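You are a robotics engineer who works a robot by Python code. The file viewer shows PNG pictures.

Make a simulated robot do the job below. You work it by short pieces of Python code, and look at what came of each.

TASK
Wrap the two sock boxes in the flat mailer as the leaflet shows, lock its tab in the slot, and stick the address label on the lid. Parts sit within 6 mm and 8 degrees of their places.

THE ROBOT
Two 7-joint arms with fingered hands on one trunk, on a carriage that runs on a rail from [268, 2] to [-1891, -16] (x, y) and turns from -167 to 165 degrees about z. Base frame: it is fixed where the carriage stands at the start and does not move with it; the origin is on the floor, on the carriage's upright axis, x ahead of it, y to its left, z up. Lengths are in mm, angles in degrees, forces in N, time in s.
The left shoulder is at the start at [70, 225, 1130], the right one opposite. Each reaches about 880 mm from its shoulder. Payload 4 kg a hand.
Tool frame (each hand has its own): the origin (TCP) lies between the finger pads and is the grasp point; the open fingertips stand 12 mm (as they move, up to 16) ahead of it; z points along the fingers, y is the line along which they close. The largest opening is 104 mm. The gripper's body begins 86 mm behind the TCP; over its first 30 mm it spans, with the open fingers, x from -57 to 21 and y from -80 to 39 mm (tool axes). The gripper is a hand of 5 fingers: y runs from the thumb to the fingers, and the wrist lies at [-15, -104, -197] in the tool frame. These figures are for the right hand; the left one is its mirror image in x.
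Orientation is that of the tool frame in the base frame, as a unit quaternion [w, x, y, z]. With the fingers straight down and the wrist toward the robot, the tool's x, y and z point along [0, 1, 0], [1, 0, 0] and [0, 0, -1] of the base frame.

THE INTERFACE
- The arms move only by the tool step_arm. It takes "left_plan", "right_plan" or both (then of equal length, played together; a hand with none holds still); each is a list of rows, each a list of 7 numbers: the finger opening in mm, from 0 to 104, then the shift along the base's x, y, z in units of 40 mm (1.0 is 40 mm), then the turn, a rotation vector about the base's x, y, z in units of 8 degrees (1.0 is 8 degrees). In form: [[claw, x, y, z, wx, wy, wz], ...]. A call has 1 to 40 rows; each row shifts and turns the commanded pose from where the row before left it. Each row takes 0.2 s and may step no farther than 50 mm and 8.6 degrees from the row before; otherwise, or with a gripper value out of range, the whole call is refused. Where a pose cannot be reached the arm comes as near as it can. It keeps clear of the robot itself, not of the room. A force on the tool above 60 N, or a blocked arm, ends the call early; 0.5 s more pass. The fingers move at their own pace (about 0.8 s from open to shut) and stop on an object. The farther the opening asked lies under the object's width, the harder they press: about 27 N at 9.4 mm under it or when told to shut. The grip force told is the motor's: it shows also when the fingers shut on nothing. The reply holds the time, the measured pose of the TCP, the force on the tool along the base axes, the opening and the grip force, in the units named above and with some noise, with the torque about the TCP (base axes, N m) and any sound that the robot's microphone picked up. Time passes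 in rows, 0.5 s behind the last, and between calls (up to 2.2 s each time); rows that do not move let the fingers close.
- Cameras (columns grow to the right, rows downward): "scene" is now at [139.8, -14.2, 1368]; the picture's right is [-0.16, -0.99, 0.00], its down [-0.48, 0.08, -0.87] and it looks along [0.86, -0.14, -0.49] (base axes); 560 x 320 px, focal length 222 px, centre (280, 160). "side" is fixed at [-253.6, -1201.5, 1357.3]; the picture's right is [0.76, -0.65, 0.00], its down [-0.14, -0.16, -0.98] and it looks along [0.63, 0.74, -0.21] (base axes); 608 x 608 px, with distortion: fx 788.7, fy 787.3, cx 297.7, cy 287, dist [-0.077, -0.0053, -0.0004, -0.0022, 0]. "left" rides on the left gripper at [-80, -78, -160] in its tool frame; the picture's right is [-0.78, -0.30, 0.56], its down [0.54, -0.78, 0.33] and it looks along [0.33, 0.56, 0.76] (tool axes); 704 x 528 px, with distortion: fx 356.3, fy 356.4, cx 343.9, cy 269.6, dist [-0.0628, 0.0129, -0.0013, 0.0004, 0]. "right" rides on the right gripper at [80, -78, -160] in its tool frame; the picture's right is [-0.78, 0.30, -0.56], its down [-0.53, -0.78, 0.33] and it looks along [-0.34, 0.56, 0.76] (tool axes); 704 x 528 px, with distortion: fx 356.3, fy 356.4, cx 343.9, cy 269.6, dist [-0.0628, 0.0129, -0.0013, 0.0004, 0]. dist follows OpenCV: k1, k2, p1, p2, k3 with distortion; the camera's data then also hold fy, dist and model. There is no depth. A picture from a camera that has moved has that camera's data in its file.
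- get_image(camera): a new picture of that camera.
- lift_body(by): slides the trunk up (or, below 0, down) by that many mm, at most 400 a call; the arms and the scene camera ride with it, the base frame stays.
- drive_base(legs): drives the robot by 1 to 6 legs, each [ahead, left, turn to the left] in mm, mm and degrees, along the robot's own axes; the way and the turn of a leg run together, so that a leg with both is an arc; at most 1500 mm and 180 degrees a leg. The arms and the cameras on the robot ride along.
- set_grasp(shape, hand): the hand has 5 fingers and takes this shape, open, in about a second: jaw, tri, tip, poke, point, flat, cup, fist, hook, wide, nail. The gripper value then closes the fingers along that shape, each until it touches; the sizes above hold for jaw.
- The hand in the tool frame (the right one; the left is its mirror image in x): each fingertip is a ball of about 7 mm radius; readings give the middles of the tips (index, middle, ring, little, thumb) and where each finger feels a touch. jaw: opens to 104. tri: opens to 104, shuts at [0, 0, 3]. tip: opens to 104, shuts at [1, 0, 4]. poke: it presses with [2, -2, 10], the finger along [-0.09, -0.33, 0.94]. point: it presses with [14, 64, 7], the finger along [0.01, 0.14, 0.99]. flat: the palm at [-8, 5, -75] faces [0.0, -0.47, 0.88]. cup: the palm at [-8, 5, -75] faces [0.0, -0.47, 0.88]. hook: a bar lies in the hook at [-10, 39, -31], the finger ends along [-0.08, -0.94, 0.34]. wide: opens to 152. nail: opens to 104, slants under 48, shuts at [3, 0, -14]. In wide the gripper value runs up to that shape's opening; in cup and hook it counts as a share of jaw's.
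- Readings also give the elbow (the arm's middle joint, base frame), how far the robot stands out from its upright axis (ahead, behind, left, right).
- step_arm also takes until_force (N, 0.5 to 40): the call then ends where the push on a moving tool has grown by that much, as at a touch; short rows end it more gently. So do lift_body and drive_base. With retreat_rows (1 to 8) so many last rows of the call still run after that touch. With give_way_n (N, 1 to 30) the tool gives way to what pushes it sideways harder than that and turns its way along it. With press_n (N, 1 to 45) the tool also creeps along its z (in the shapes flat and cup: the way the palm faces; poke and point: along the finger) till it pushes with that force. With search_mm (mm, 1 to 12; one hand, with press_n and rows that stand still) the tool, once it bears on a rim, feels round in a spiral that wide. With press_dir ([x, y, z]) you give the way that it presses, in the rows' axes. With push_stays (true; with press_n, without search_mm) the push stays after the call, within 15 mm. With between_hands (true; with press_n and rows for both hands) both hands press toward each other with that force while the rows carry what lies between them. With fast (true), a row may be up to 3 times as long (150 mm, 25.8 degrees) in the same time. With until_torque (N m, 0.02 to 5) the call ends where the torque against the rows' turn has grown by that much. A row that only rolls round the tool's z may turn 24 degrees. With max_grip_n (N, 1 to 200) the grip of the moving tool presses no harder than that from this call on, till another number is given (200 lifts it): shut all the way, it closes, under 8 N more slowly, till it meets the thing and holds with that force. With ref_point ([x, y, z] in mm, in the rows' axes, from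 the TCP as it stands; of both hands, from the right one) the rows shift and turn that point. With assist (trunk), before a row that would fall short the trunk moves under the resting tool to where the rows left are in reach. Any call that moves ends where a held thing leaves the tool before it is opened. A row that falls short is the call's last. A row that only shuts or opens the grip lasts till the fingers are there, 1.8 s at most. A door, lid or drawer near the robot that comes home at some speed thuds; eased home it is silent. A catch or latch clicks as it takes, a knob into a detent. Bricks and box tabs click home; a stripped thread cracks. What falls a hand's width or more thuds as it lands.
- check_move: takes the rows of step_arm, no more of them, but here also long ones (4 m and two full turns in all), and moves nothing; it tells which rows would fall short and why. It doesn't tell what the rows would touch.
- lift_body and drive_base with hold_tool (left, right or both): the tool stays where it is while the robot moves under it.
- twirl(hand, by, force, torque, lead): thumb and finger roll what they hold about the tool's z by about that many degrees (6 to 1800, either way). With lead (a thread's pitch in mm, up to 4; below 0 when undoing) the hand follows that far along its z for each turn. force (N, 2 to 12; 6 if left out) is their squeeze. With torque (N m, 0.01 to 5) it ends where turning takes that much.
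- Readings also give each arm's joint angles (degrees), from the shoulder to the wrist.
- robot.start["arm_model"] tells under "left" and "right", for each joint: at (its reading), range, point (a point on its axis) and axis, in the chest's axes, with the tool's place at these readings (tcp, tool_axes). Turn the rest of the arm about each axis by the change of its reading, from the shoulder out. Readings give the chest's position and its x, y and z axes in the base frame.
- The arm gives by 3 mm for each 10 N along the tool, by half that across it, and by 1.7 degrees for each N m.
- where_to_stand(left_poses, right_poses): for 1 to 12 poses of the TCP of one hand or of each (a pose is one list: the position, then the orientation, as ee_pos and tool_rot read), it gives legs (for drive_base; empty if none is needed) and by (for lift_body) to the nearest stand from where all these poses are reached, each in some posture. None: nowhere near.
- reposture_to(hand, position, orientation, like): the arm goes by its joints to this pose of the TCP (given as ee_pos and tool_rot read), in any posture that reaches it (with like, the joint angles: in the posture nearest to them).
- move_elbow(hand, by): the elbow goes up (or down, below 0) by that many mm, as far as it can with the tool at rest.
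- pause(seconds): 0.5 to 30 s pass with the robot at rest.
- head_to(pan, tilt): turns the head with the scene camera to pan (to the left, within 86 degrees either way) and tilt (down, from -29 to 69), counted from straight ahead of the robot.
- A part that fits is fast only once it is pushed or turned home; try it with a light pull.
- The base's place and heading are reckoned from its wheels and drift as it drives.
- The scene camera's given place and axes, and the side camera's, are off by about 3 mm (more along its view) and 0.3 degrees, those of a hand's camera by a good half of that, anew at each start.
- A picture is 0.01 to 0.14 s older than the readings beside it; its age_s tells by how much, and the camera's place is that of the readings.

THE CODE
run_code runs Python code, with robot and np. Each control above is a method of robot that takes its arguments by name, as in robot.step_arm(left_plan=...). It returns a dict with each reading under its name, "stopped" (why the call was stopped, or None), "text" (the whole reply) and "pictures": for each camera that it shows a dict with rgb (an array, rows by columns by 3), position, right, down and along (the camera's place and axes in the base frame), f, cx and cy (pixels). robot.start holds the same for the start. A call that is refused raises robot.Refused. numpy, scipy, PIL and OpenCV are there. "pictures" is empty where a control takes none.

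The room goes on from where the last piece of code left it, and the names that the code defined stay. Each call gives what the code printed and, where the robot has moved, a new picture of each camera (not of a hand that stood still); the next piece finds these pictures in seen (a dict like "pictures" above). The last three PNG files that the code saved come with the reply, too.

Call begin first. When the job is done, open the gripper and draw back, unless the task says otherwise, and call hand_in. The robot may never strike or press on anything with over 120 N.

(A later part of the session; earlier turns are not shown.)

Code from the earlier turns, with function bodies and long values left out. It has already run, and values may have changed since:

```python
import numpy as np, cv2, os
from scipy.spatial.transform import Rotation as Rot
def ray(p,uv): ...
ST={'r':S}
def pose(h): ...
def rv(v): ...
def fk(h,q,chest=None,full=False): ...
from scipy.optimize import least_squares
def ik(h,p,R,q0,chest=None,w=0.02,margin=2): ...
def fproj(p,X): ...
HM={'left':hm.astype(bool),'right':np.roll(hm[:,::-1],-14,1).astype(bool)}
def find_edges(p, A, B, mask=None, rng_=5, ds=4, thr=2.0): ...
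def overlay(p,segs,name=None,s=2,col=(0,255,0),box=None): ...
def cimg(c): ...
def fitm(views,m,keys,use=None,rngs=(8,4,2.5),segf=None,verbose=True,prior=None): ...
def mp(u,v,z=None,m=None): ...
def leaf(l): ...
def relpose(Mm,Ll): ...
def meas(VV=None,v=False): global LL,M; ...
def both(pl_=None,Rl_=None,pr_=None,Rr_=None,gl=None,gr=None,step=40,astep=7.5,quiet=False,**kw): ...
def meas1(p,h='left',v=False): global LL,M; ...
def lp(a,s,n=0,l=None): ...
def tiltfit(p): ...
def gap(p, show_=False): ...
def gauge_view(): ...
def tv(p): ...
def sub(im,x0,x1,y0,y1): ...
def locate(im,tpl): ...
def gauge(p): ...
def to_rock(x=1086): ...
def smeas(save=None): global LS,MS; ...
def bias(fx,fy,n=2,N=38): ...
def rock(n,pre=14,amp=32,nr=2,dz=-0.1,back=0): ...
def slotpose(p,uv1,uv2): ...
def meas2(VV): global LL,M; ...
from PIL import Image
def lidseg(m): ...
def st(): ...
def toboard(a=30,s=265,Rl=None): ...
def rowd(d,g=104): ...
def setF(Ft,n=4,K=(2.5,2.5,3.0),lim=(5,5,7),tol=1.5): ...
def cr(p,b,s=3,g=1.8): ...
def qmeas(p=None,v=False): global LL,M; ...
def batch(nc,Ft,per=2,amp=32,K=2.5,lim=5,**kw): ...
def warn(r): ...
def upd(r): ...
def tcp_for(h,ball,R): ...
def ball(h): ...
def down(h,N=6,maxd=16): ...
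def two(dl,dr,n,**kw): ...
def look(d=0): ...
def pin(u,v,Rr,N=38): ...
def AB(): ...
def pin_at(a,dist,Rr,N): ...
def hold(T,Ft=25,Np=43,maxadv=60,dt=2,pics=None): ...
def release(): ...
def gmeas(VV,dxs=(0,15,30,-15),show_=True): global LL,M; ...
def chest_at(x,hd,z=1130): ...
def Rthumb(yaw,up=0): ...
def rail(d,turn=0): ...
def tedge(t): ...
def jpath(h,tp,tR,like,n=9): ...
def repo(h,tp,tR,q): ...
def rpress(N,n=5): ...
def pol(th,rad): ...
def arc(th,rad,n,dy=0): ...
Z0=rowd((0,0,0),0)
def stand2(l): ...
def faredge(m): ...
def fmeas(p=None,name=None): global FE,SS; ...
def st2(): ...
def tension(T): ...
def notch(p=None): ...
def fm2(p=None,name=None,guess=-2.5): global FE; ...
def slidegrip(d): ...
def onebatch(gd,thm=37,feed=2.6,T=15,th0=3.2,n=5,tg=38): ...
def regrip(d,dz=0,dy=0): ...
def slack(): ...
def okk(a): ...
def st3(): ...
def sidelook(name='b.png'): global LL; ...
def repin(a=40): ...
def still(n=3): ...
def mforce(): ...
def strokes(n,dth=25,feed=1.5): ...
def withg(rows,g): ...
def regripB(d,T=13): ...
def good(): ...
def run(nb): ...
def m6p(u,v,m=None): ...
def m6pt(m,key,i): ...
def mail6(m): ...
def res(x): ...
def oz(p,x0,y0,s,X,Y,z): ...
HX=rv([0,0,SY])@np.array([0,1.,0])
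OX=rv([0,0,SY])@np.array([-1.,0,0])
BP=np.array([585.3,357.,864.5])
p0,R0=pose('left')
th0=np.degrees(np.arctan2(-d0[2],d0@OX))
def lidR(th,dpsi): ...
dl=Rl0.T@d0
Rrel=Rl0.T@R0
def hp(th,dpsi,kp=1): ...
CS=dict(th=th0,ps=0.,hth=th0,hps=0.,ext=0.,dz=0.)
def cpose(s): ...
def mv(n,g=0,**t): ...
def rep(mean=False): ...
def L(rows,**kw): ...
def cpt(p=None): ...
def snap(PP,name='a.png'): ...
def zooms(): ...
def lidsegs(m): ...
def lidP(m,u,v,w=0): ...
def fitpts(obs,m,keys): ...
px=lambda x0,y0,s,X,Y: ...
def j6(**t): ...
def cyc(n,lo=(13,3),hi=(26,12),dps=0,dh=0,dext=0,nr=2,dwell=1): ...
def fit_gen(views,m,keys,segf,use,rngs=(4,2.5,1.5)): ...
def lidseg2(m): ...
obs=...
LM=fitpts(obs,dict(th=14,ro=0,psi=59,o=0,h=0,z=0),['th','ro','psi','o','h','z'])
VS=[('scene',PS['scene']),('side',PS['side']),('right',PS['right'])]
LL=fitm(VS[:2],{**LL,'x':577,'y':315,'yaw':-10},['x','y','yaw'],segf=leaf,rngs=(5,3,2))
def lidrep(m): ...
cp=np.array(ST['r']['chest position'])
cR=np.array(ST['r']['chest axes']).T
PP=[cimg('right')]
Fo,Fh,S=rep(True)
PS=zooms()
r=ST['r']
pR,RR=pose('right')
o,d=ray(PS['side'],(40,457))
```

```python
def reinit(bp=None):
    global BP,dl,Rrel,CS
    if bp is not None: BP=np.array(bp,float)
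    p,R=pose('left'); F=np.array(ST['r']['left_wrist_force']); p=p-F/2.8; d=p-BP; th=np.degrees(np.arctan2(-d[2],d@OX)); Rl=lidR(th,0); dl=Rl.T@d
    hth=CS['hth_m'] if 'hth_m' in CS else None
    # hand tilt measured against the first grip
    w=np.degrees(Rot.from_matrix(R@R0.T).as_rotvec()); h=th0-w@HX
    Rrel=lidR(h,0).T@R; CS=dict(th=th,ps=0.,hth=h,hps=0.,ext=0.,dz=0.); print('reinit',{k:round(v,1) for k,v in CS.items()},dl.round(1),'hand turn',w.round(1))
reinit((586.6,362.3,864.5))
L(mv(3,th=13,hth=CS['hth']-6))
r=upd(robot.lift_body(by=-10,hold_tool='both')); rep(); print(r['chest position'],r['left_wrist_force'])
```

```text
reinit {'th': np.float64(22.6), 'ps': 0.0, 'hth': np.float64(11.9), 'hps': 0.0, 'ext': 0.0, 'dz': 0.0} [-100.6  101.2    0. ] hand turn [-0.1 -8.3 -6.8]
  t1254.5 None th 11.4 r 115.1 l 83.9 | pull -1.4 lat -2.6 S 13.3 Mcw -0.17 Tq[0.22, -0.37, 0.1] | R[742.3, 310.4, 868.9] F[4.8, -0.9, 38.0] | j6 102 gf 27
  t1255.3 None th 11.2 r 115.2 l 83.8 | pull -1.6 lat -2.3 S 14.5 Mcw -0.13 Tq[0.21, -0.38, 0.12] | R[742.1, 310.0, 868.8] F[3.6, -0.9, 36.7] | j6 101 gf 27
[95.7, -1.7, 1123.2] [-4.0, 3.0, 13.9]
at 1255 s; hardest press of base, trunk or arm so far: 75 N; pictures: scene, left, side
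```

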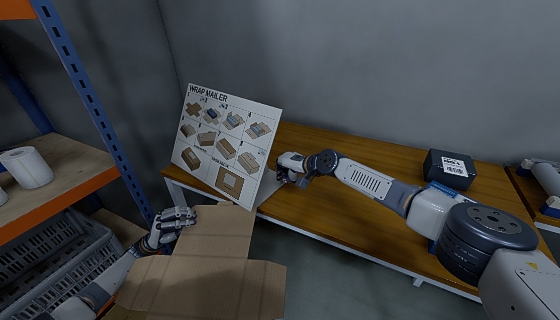

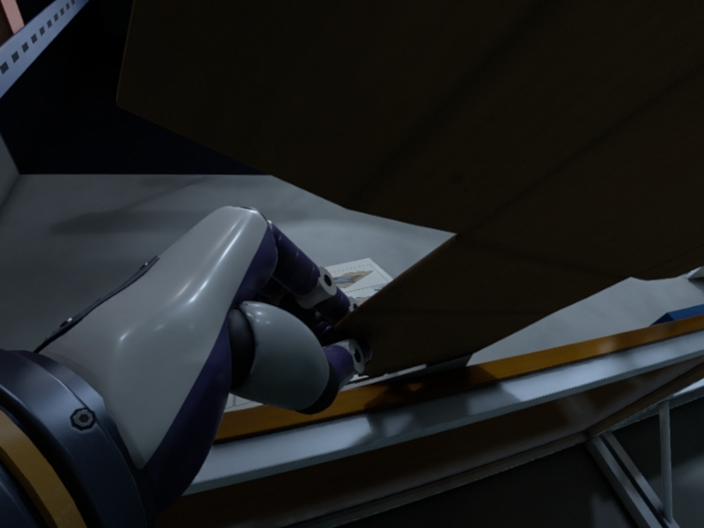

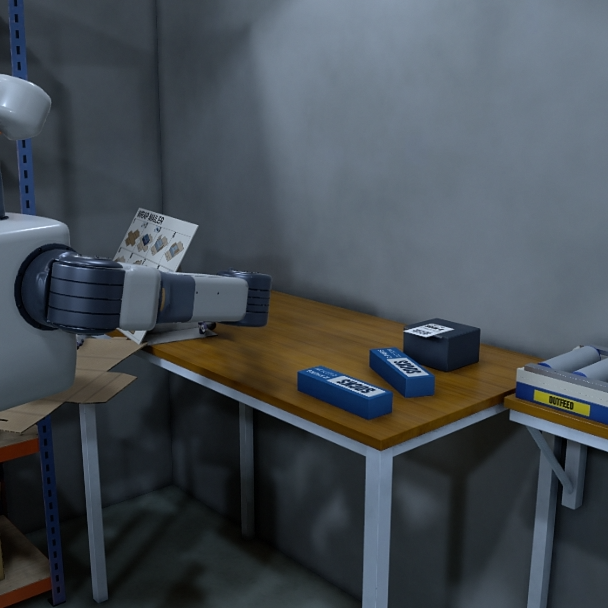

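```python
for k in range(2):
    r=upd(robot.lift_body(by=-50,hold_tool='both')); rep(); print(r['chest position'],r['left_elbow'],r['right_joint angles'])
    if r['stopped'] or r['right_wrist_force'][2]<28: break
PS=zooms()
```

```text
t1256.7 None th 10.0 r 114.9 l 82.9 | pull -2.8 lat -1.2 S 14.0 Mcw 0.09 Tq[0.2, -0.39, 0.14] | R[742.0, 310.8, 869.8] F[3.1, -1.9, 36.5] | j6 92 gf 27
[97.3, -2.0, 1072.1] [115.2, 487.5, 845.9] [84.3, 2.6, -93.3, 52.5, 115.5, -26.0, -32.1]
  t1258.2 None th 10.2 r 114.9 l 83.0 | pull -1.4 lat -1.7 S 14.7 Mcw -0.07 Tq[0.2, -0.41, 0.17] | R[740.6, 308.4, 869.3] F[3.7, -1.2, 35.1] | j6 86 gf 27
[99.2, -1.4, 1023.4] [97.2, 501.7, 814.3] [89.5, 3.5, -93.5, 54.6, 115.5, -28.3, -27.5]
at 1258 s; hardest press of base, trunk or arm so far: 75 N; pictures: scene, side, z.png
```

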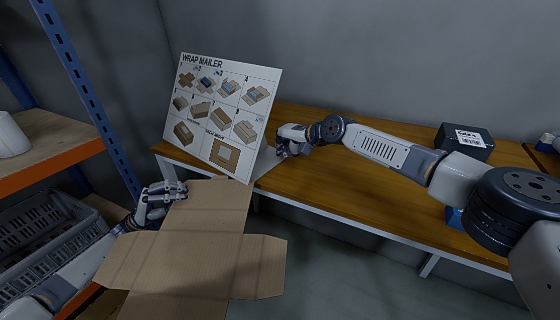

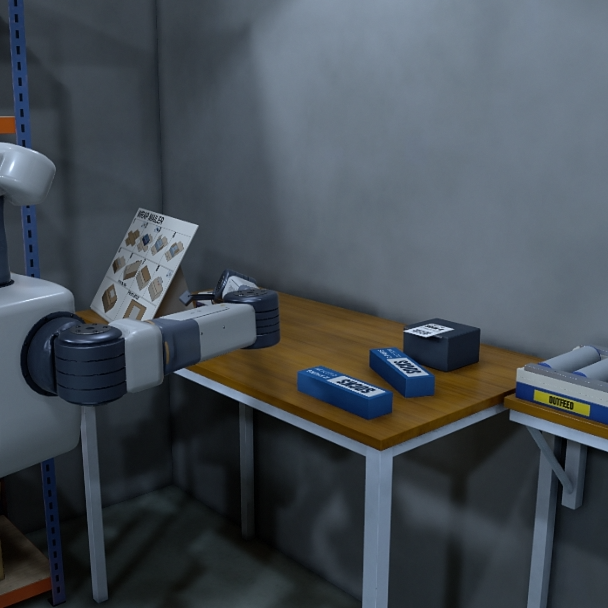

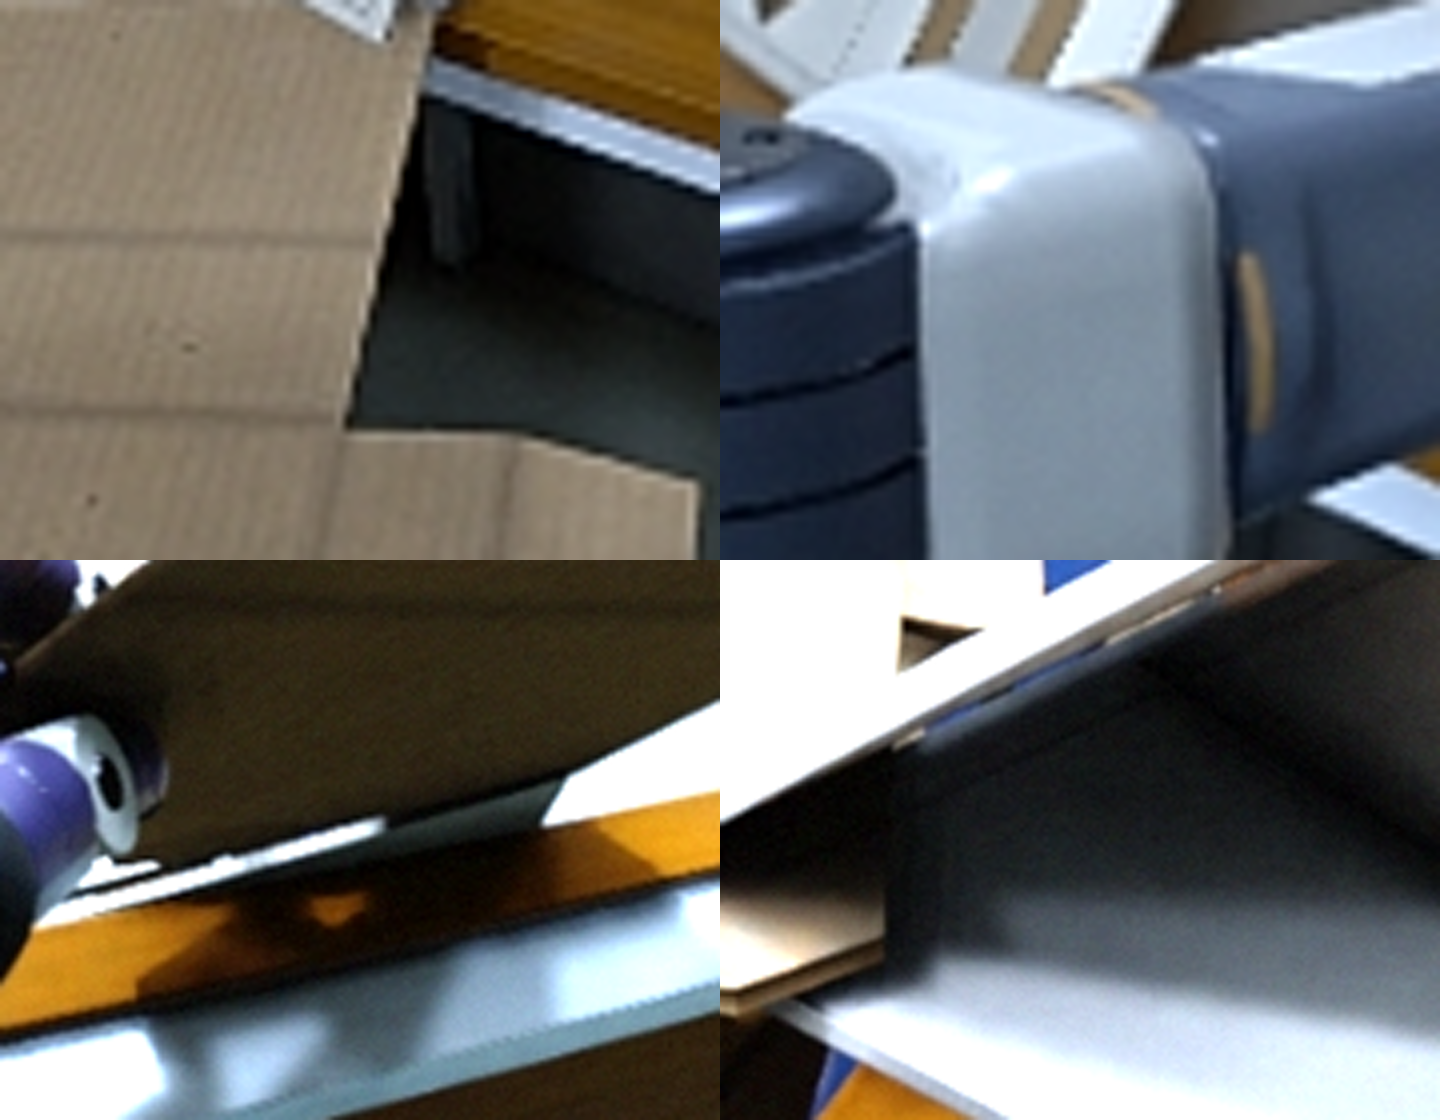

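```python
def zooms():
    P={c:cimg(c) for c in ['scene','left','right']}
    a=cr(P['scene'],(130,150,290,212),s=9,g=1.4); c=cr(P['left'],(330,300,510,440),s=4,g=3.0); d=cr(P['right'],(0,90,180,230),s=4,g=2.5)
    Image.fromarray(np.vstack([a,np.hstack([c,d])])).save('z.png'); return P
def ok_(): 
    r=ST['r']; return (not r['stopped']) and 'out of reach' not in r['text'] and r['right_wrist_force'][2]>28 and r['left_finger_force']>20
rpress(40,2)
H0=CS['hth']; LOH=(13,H0); HIH=(28,H0+12)
print(j6(th=28,hth=H0+12,ps=12,hps=10))
PP=[cimg('right')]
L(cyc(4,LOH,HIH,dps=4,dh=3,dext=5)); PP.append(cimg('right'))
if ok_(): L(cyc(4,LOH,HIH,dps=2,dh=2,dext=4)); PP.append(cimg('right'))
snap(PP); PS=zooms(); print(CS)
```

```text
(array([ 29.,  39., -17.,  39.,   0., 113.,  69.]), np.float64(2.6), np.float64(1.5))
  t1265.7 None th 11.2 r 110.8 l 92.9 | pull 2.2 lat 2.3 S 11.0 Mcw 0.05 Tq[0.0, -0.25, 0.02] | R[741.3, 310.6, 871.5] F[6.6, 3.9, 40.8] | j6 90 gf 27
  t1271.7 None th 11.7 r 109.7 l 99.0 | pull 4.4 lat 0.8 S 9.3 Mcw -0.35 Tq[-0.08, -0.15, 0.0] | R[740.2, 308.9, 871.4] F[1.0, -2.3, 44.0] | j6 92 gf 27
{'th': 13, 'ps': 6.0, 'hth': np.float64(5.897383045482295), 'hps': 5.0, 'ext': 9.0, 'dz': 0.0}
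at 1272 s; hardest press of base, trunk or arm so far: 75 N; pictures: scene, left, side, a.png, z.png
```

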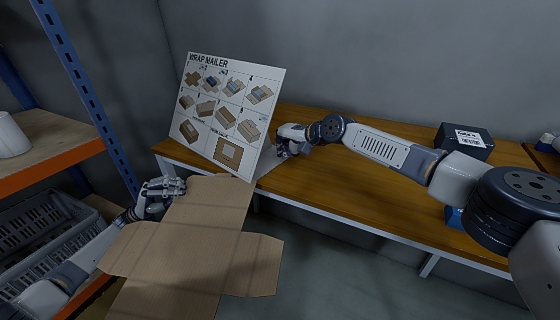

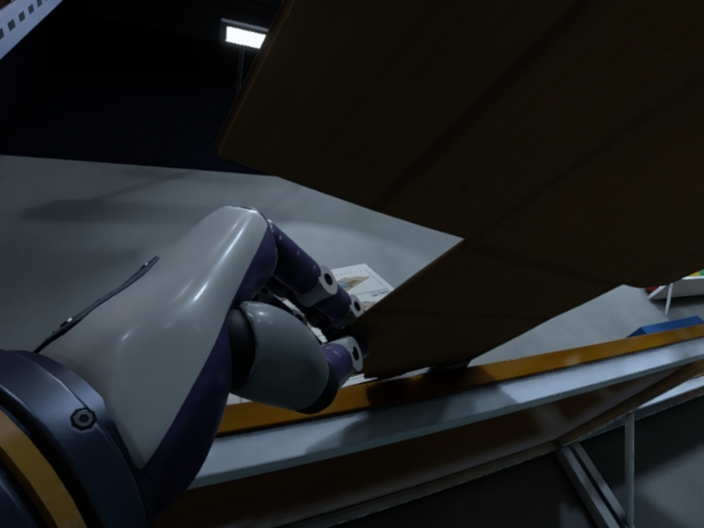

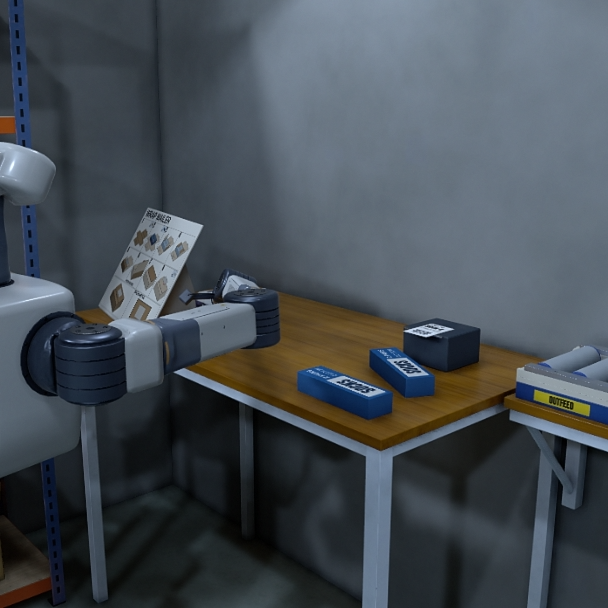

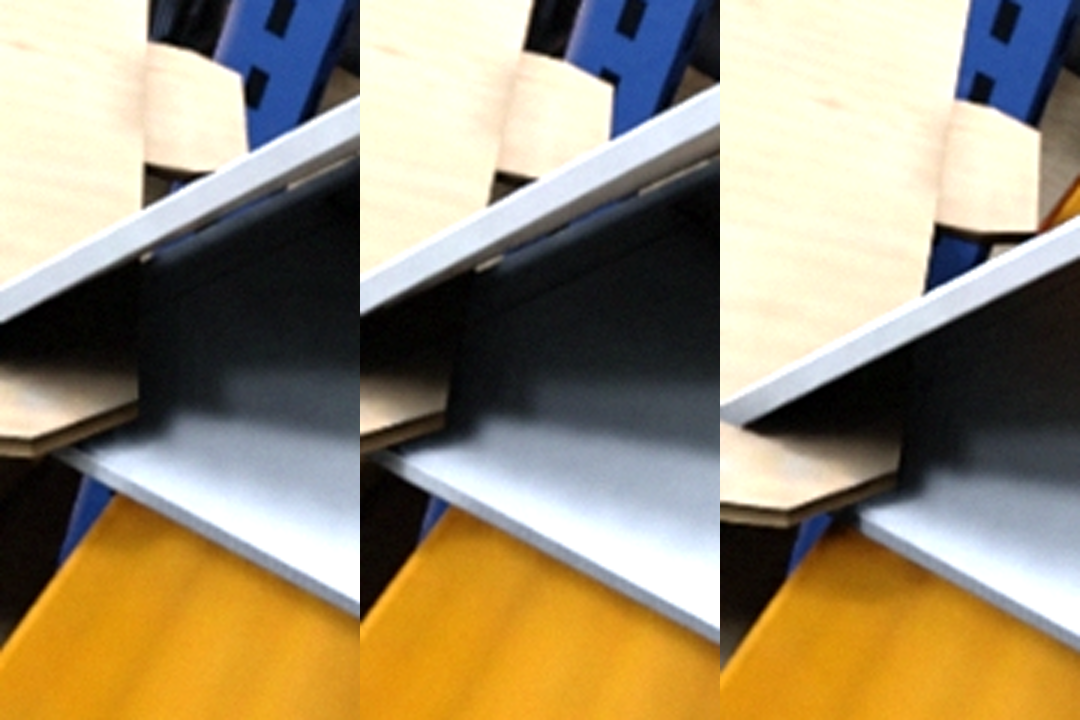

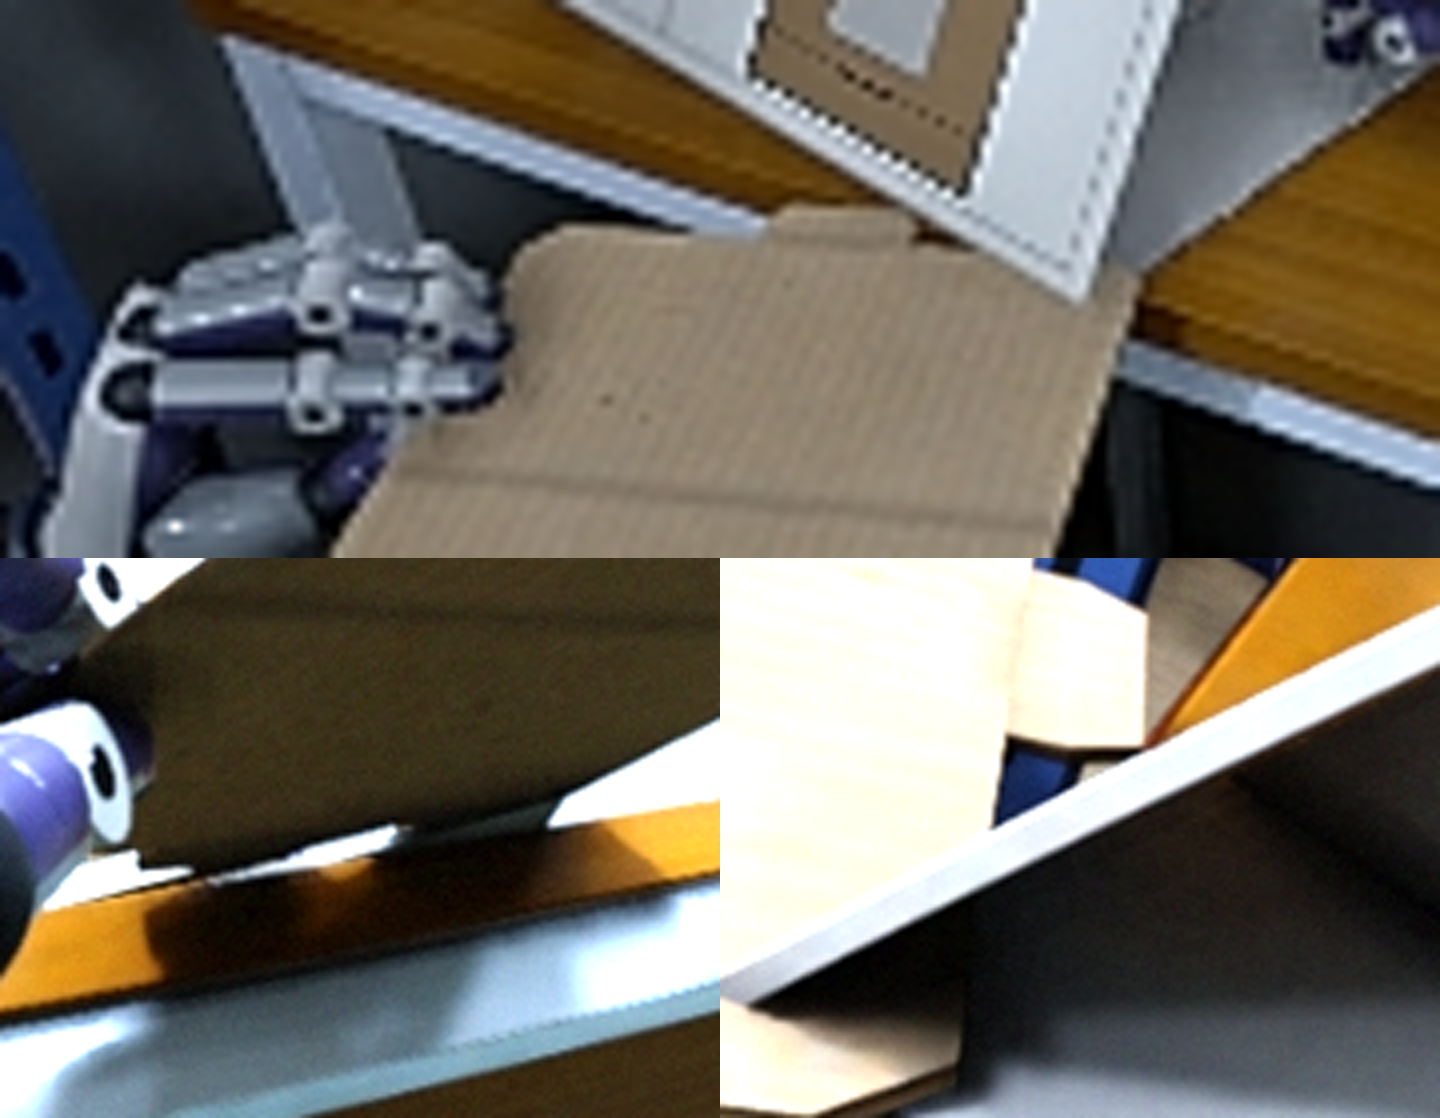

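```python
r=ST['r']; print(r['right_tool_rot'],r['right_fingertips'],r['right_touch'],r['right_wrist_torque'],r['left_touch'])
sd=cimg('side'); best=None
for dx,dy,dyaw in [(0,0,0),(8,5,-3),(12,10,-5),(16,10,-3)]:
    Lc=fitm([('scene',PS['scene']),('side',sd)],{**LL,'x':LL['x']+dx,'y':LL['y']+dy,'yaw':LL['yaw']+dyaw},['x','y','yaw'],segf=leaf,rngs=(8,5,3,2))
LL=Lc
obs=[(PS['right'],(92.65,0,1.5),px(0,90,4,957-720,1063-558),1),(PS['right'],(102.65,-10,1.5),px(0,90,4,808-720,1113-558),1),(PS['right'],(25,0,1.5),px(0,90,4,1005-720,735-558),1),(PS['right'],(-25,0,1.5),px(0,90,4,1031-720,570-558),1),
(PS['scene'],(102.65,-96.8,1.5),px(130,150,9,1053,526),1),(PS['scene'],(102.65,-10,1.5),px(130,150,9,1143,280),1),(PS['scene'],(-25,0,1.5),px(130,150,9,762,240),1),(PS['scene'],(25,0,1.5),px(130,150,9,912,249),1),(PS['scene'],(-92.65,0,1.5),px(130,150,9,562,226),1)]
LM=fitpts(obs,dict(th=14,ro=0,psi=66,o=0,h=0,z=0),['th','ro','psi','o','h','z']); lidrep(LM)
Image.fromarray(np.hstack([overlay(PS['scene'],list(lidsegs(LM).values())+list(leaf(LL).values()),s=5,box=(150,140,290,240)),overlay(PS['right'],list(lidsegs(LM).values())+list(leaf(LL).values()),s=3,box=(0,100,160,266))[np.minimum(np.arange(500),497)]])).save('a.png')
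Image.fromarray(cr(PS['right'],(0,0,704,528),s=1.5,g=1.5)).save('b.png')
```

```text
[0.027, 0.123, 0.97, 0.209] [[1.8, -3.1, 1.5], [-9.1, -3.8, -46.7], [-24.9, -7.9, -54.5], [-36.7, -9.1, -61.4], [6.0, -4.8, -40.4]] [[5.1, 0.5, 10.0], None, None, None, None] [0.24, 0.18, 0.0] [[-6.8, 2.0, 4.8], [10.7, 2.8, 5.8], [28.5, 3.7, 0.6], None, [-0.4, -0.7, 0.3]]
{'x': 591.0, 'y': 322.8, 'yaw': -12.3} n 466 med 0.46
{'x': 591.0, 'y': 322.8, 'yaw': -12.3} n 466 med 0.46
{'x': 591.0, 'y': 322.8, 'yaw': -12.3} n 466 med 0.46
{'x': 591.0, 'y': 322.8, 'yaw': -12.3} n 466 med 0.45
{'th': 9.0, 'ro': 2.1, 'psi': 65.2, 'o': -12.1, 'h': -1.3, 'z': -0.2} [ 0.3  0.2 -0.3  0.3  0.2 -1.2 -0.1  0.6 -0.1 -0.3 -0.5  0.6 -0.1  0.1 -0.5 -0.   0.8  0.6]
TCP on lid [-90.4 -68.2   0.6] A on lid [ 84.5 -16.9  -1.9]
at 1272 s; hardest press of base, trunk or arm so far: 75 N; pictures: a.png, b.png
```

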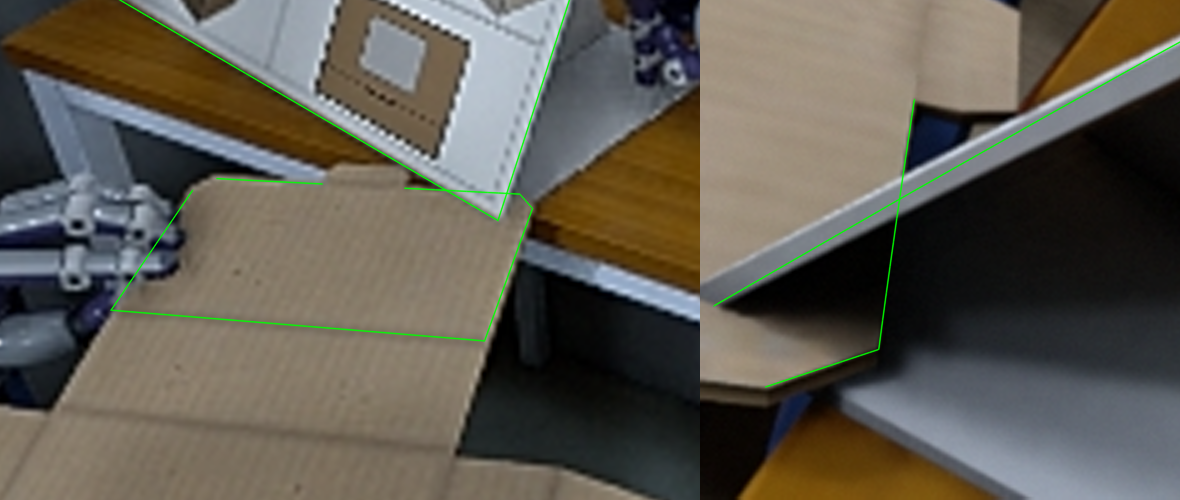

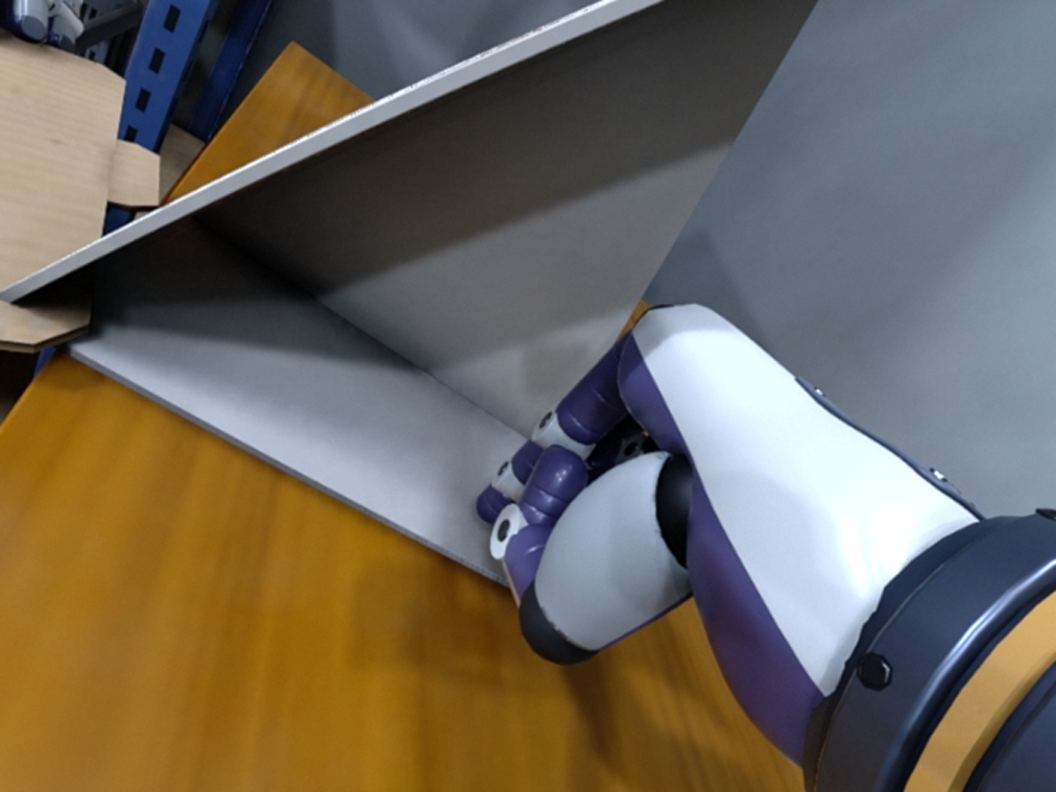

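```python
print('table edge',[oz(PS['right'],0,0,1.5,*q,860).round(1) for q in [(0,430),(60,352),(165,203),(293,42)]])
SY=-12.3; HX=rv([0,0,SY])@np.array([0,1.,0]); OX=rv([0,0,SY])@np.array([-1.,0,0])
reinit((598.9,359.,864.5))
def shiftgrip(du,dv,psi,g=12,dth=4):
    # slide the open fingers along the lid (lid axes), lid kept bent
    global dl
    upd(robot.step_arm(left_plan=mv(1,th=CS['th']+dth)+[rowd((0,0,0),g)]*2))
    a=cpose(CS); dloc=rv([0,0,SY-psi+CS['ps']])@np.array([du,dv,0]); d=lidR(CS['th'],CS['ps'])@dloc
    n=int(np.ceil(np.linalg.norm(d)/10)); over=d/np.linalg.norm(d)*2.5
    r=upd(robot.step_arm(left_plan=[rowd((d+over)/n,g)]*n+[rowd(-over,g)]+[Z0]*2)); rep()
    dl=dl+dloc
    return L(mv(1,th=CS['th']-dth))
shiftgrip(24,6,62)
print(ST['r']['left_touch'],CS,dl)
PS=zooms()
```

```text
table edge [array([604.7, 289.5, 860. ]), array([605.3, 317. , 860. ]), array([603.9, 404.9, 860. ]), array([603.3, 717. , 860. ])]
reinit {'th': np.float64(11.6), 'ps': 0.0, 'hth': np.float64(5.2), 'hps': 0.0, 'ext': 0.0, 'dz': 0.0} [-106.3  118.7    0. ] hand turn [  0.9  -1.7 -11.6]
  t1276.0 None th 12.9 r 112.6 l 76.2 | pull 2.5 lat -0.5 S 9.8 Mcw -0.24 Tq[0.03, -0.18, 0.01] | R[738.3, 306.9, 871.8] F[-1.3, -8.0, 40.9] | j6 90 gf 27
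  t1276.9 None th 10.0 r 112.5 l 74.0 | pull 3.3 lat -1.8 S 6.7 Mcw -0.44 Tq[-0.03, -0.15, 0.03] | R[738.3, 307.7, 870.2] F[-0.5, -6.7, 42.4] | j6 89 gf 27
[[-7.4, 6.9, 4.7], [11.2, 6.4, 3.8], [28.2, 8.9, -0.2], [42.8, 8.9, -13.7], [-1.5, 4.4, 0.8]] {'th': np.float64(11.560353438208665), 'ps': 0.0, 'hth': np.float64(5.17019827205814), 'hps': 0.0, 'ext': 0.0, 'dz': 0.0} [-94.   97.2   0. ]
at 1277 s; hardest press of base, trunk or arm so far: 75 N; pictures: scene, left, side, z.png
```

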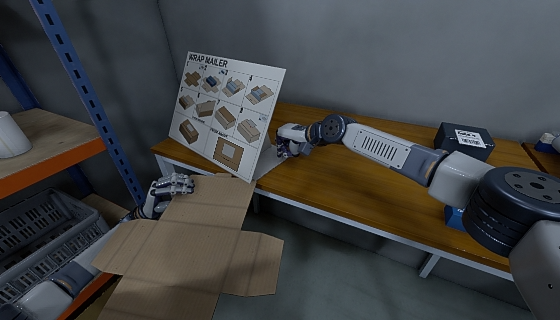

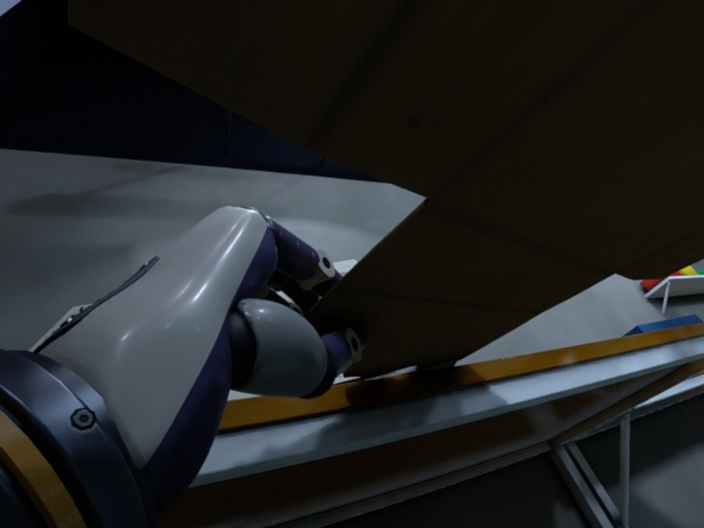

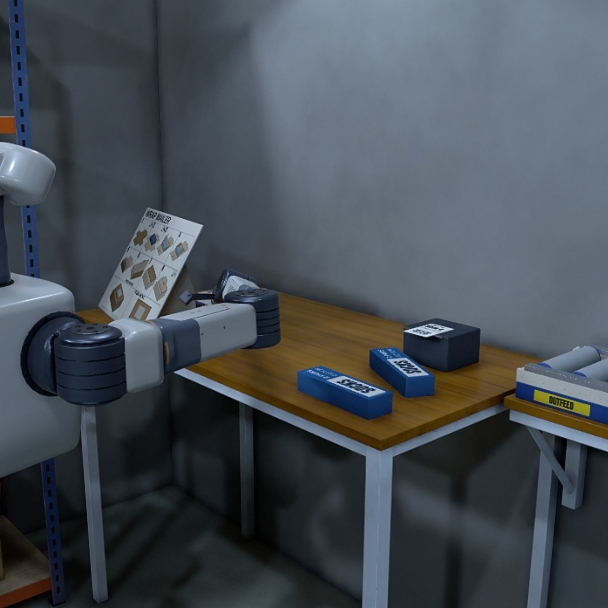

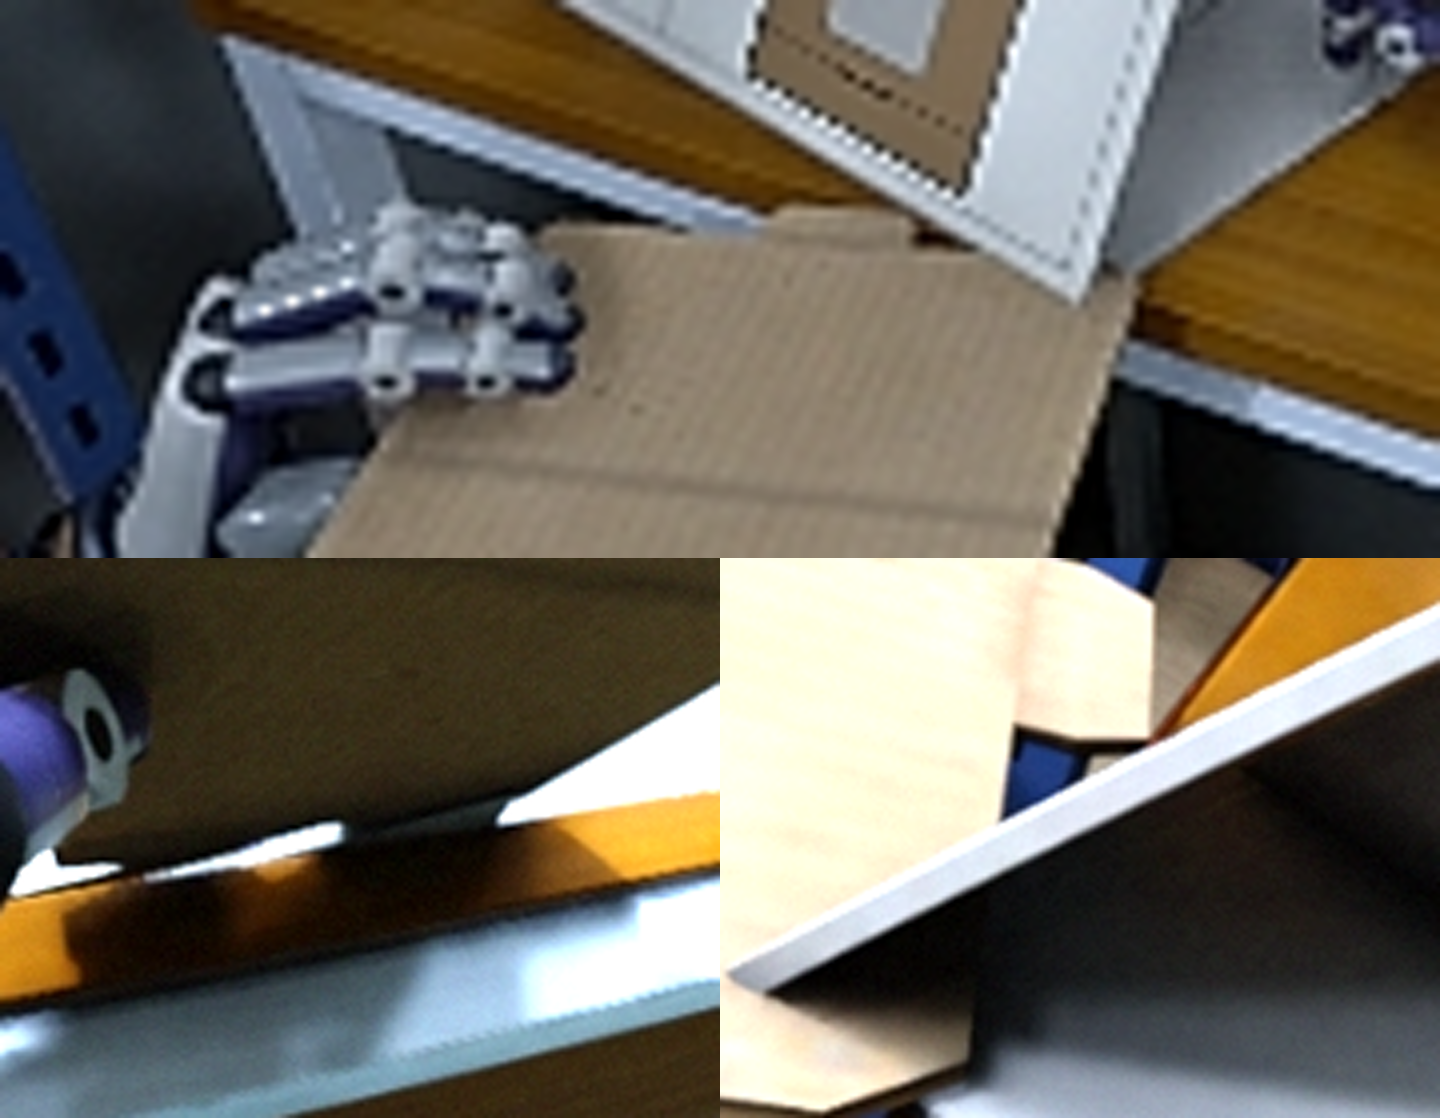

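```python
def snap2(PP,name='a.png',box=(0,170,100,250),s=4):
    ims=[cr(P,box,s=s,g=2.5) for P in PP]
    while len(ims)%3: ims.append(ims[-1]*0)
    Image.fromarray(np.vstack([np.hstack(ims[i:i+3]) for i in range(0,len(ims),3)])).save(name)
PP=[cimg('right')]
L(mv(2,th=CS['th']-4,hth=CS['hth']-2)); PP.append(cimg('right'))
for k in range(3):
    upd(robot.pause(seconds=1.0)); rep(True); PP.append(cimg('right'))
L(mv(2,th=CS['th']+8,hth=CS['hth']+5)); PP.append(cimg('right'))
snap2(PP)
```

```text
t1278.4 None th 7.6 r 112.9 l 74.5 | pull 2.0 lat 0.2 S -0.0 Mcw -0.13 Tq[0.0, -0.13, -0.01] | R[738.0, 307.4, 870.1] F[-3.4, -8.8, 42.2] | j6 86 gf 27
  t1279.4 None th 7.6 r 112.9 l 74.7 | pull 1.3 lat -0.1 S -0.8 Mcw -0.10 Tq[-0.02, -0.11, 0.03] | R[737.9, 306.8, 870.1] F[-5.5, -11.3, 42.7] | j6 86 gf 26
  t1280.6 None th 7.6 r 113.2 l 75.1 | pull 2.5 lat -0.9 S -0.4 Mcw -0.29 Tq[0.03, 0.0, -0.03] | R[737.6, 306.8, 869.8] F[-5.1, -11.8, 41.8] | j6 86 gf 27
  t1281.6 None th 7.5 r 113.6 l 74.8 | pull 1.5 lat -0.3 S -0.1 Mcw -0.15 Tq[0.01, -0.06, 0.04] | R[737.5, 306.7, 869.6] F[-5.3, -11.8, 40.6] | j6 86 gf 26
  t1283.1 None th 14.2 r 114.8 l 74.7 | pull 0.9 lat 0.4 S 3.4 Mcw -0.03 Tq[-0.01, -0.17, 0.04] | R[737.5, 306.7, 869.6] F[-4.1, -10.6, 39.7] | j6 92 gf 27
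at 1283 s; hardest press of base, trunk or arm so far: 75 N; pictures: scene, left, side, a.png
```

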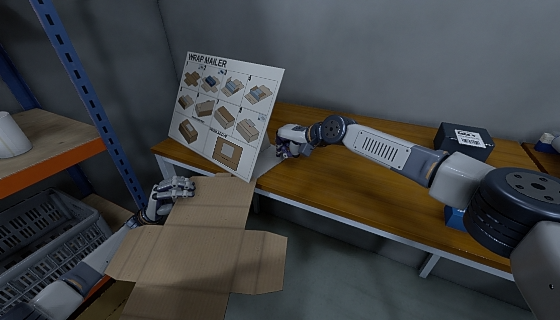

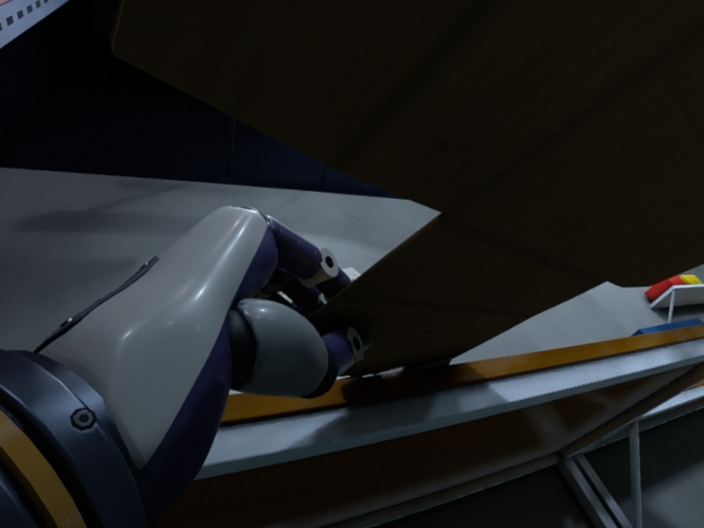

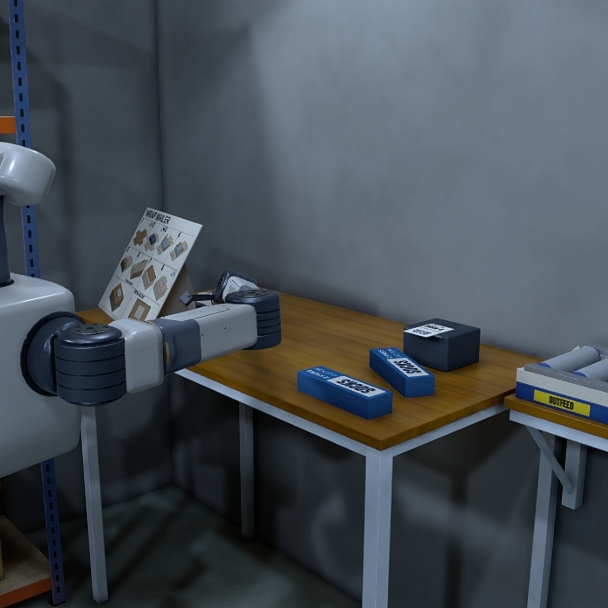

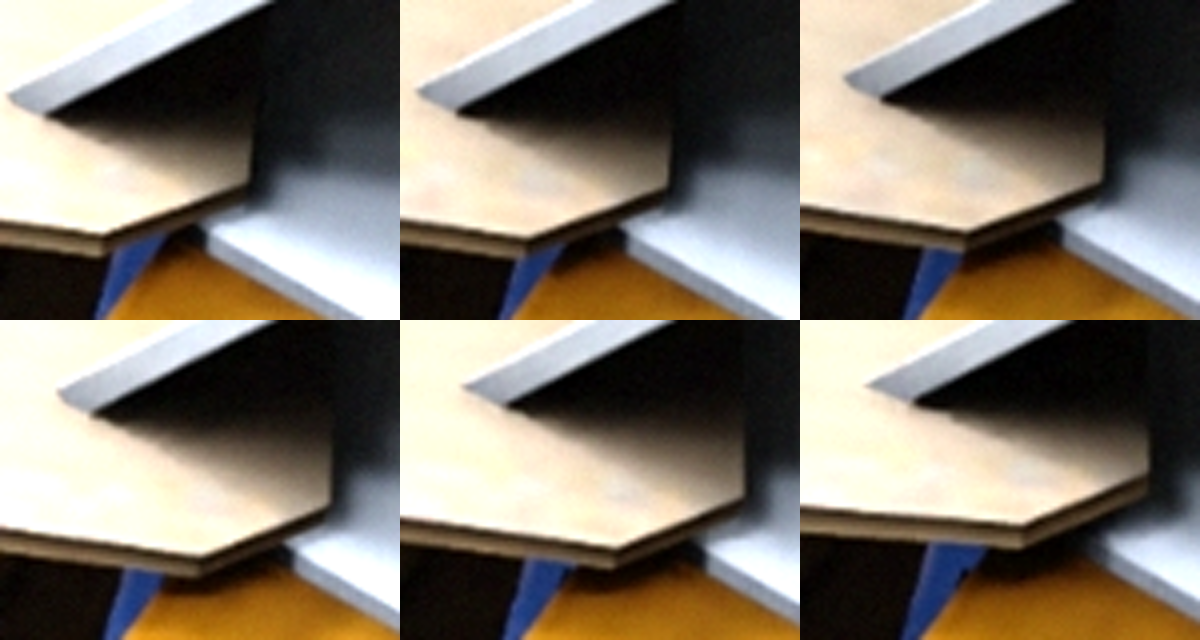

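```python
def gp():
    r=ST['r']; p,R=pose('left'); f=np.array(r['left_fingertips']); c=(f[0]+f[1])/4+f[4]/2; return p+R@c,c
def rep(mean=False):
    r=ST['r']; p,c=gp(); d=p-BP; rr=np.hypot(d@OX,d[2]); th=np.degrees(np.arctan2(-d[2],d@OX)); F=np.array(r['left_mean force' if mean else 'left_wrist_force'],float)
    Rh=Rot.from_rotvec(-HX*np.radians(th)).as_matrix(); eo=Rh@OX; en=Rh@np.array([0,0,1.]); l=d@HX
    Fo,Fh,S=-F@eo,-F@HX,F@en
    print('  t%.1f %s th %.1f r %.1f l %.1f cy %.1f | pull %.1f lat %.1f S %.1f Mcw %.2f Tq%s | R%s F%s | j6 %.0f gf %.0f'%(r['time_s'],r['stopped'],th,rr,l,c[1],Fo,Fh,S,(Fh*rr-Fo*l)/1000,r['left_wrist_torque'],r['right_ee_pos'],r['right_wrist_force'],r['left_joint angles'][5],r['left_finger_force']))
    return Fo,Fh,S
rep(); print(CS)
BX=(0,70,160,250)
PP=[cimg('right')]
L(mv(2,th=20,hth=9)); PP.append(cimg('right'))
L(cyc(2,(20,9),(30,16),dps=2,dh=2,dext=1)); PP.append(cimg('right'))
L(mv(3,th=34,hth=19)); PP.append(cimg('right')); PS=zooms()
L(mv(3,th=20,hth=9)); PP.append(cimg('right'))
snap2(PP,box=BX,s=3)
```

```text
t1283.1 None th 12.2 r 113.0 l 73.0 cy 3.9 | pull 0.1 lat -0.4 S 8.3 Mcw -0.05 Tq[-0.01, -0.17, 0.04] | R[737.5, 306.7, 869.6] F[-4.1, -10.6, 39.7] | j6 92 gf 27
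{'th': np.float64(15.560353438208665), 'ps': 0.0, 'hth': np.float64(8.17019827205814), 'hps': 0.0, 'ext': 0.0, 'dz': 0.0}
  t1284.2 None th 16.7 r 112.4 l 73.3 cy 4.3 | pull -1.3 lat -0.2 S 5.2 Mcw 0.07 Tq[0.04, -0.26, 0.02] | R[737.8, 307.2, 869.6] F[-3.5, -10.0, 41.6] | j6 95 gf 26
  t1287.1 None th 13.0 r 108.9 l 77.2 cy 8.3 | pull -1.5 lat 2.8 S 14.0 Mcw 0.42 Tq[0.0, -0.24, 0.03] | R[738.6, 307.5, 869.5] F[0.3, -4.7, 38.4] | j6 97 gf 27
  t1288.8 None th 23.8 r 106.5 l 79.3 cy 10.1 | pull -1.1 lat 1.6 S 26.6 Mcw 0.26 Tq[0.01, -0.36, 0.04] | R[739.1, 307.6, 869.5] F[3.8, -3.7, 37.4] | j6 112 gf 27
  t1291.1 None th 12.8 r 107.6 l 78.8 cy 8.8 | pull 2.9 lat 0.1 S 13.9 Mcw -0.22 Tq[0.0, -0.25, 0.0] | R[740.6, 309.0, 868.5] F[2.4, -1.6, 39.3] | j6 97 gf 27
at 1291 s; hardest press of base, trunk or arm so far: 75 N; pictures: scene, left, side, z.png, a.png
```

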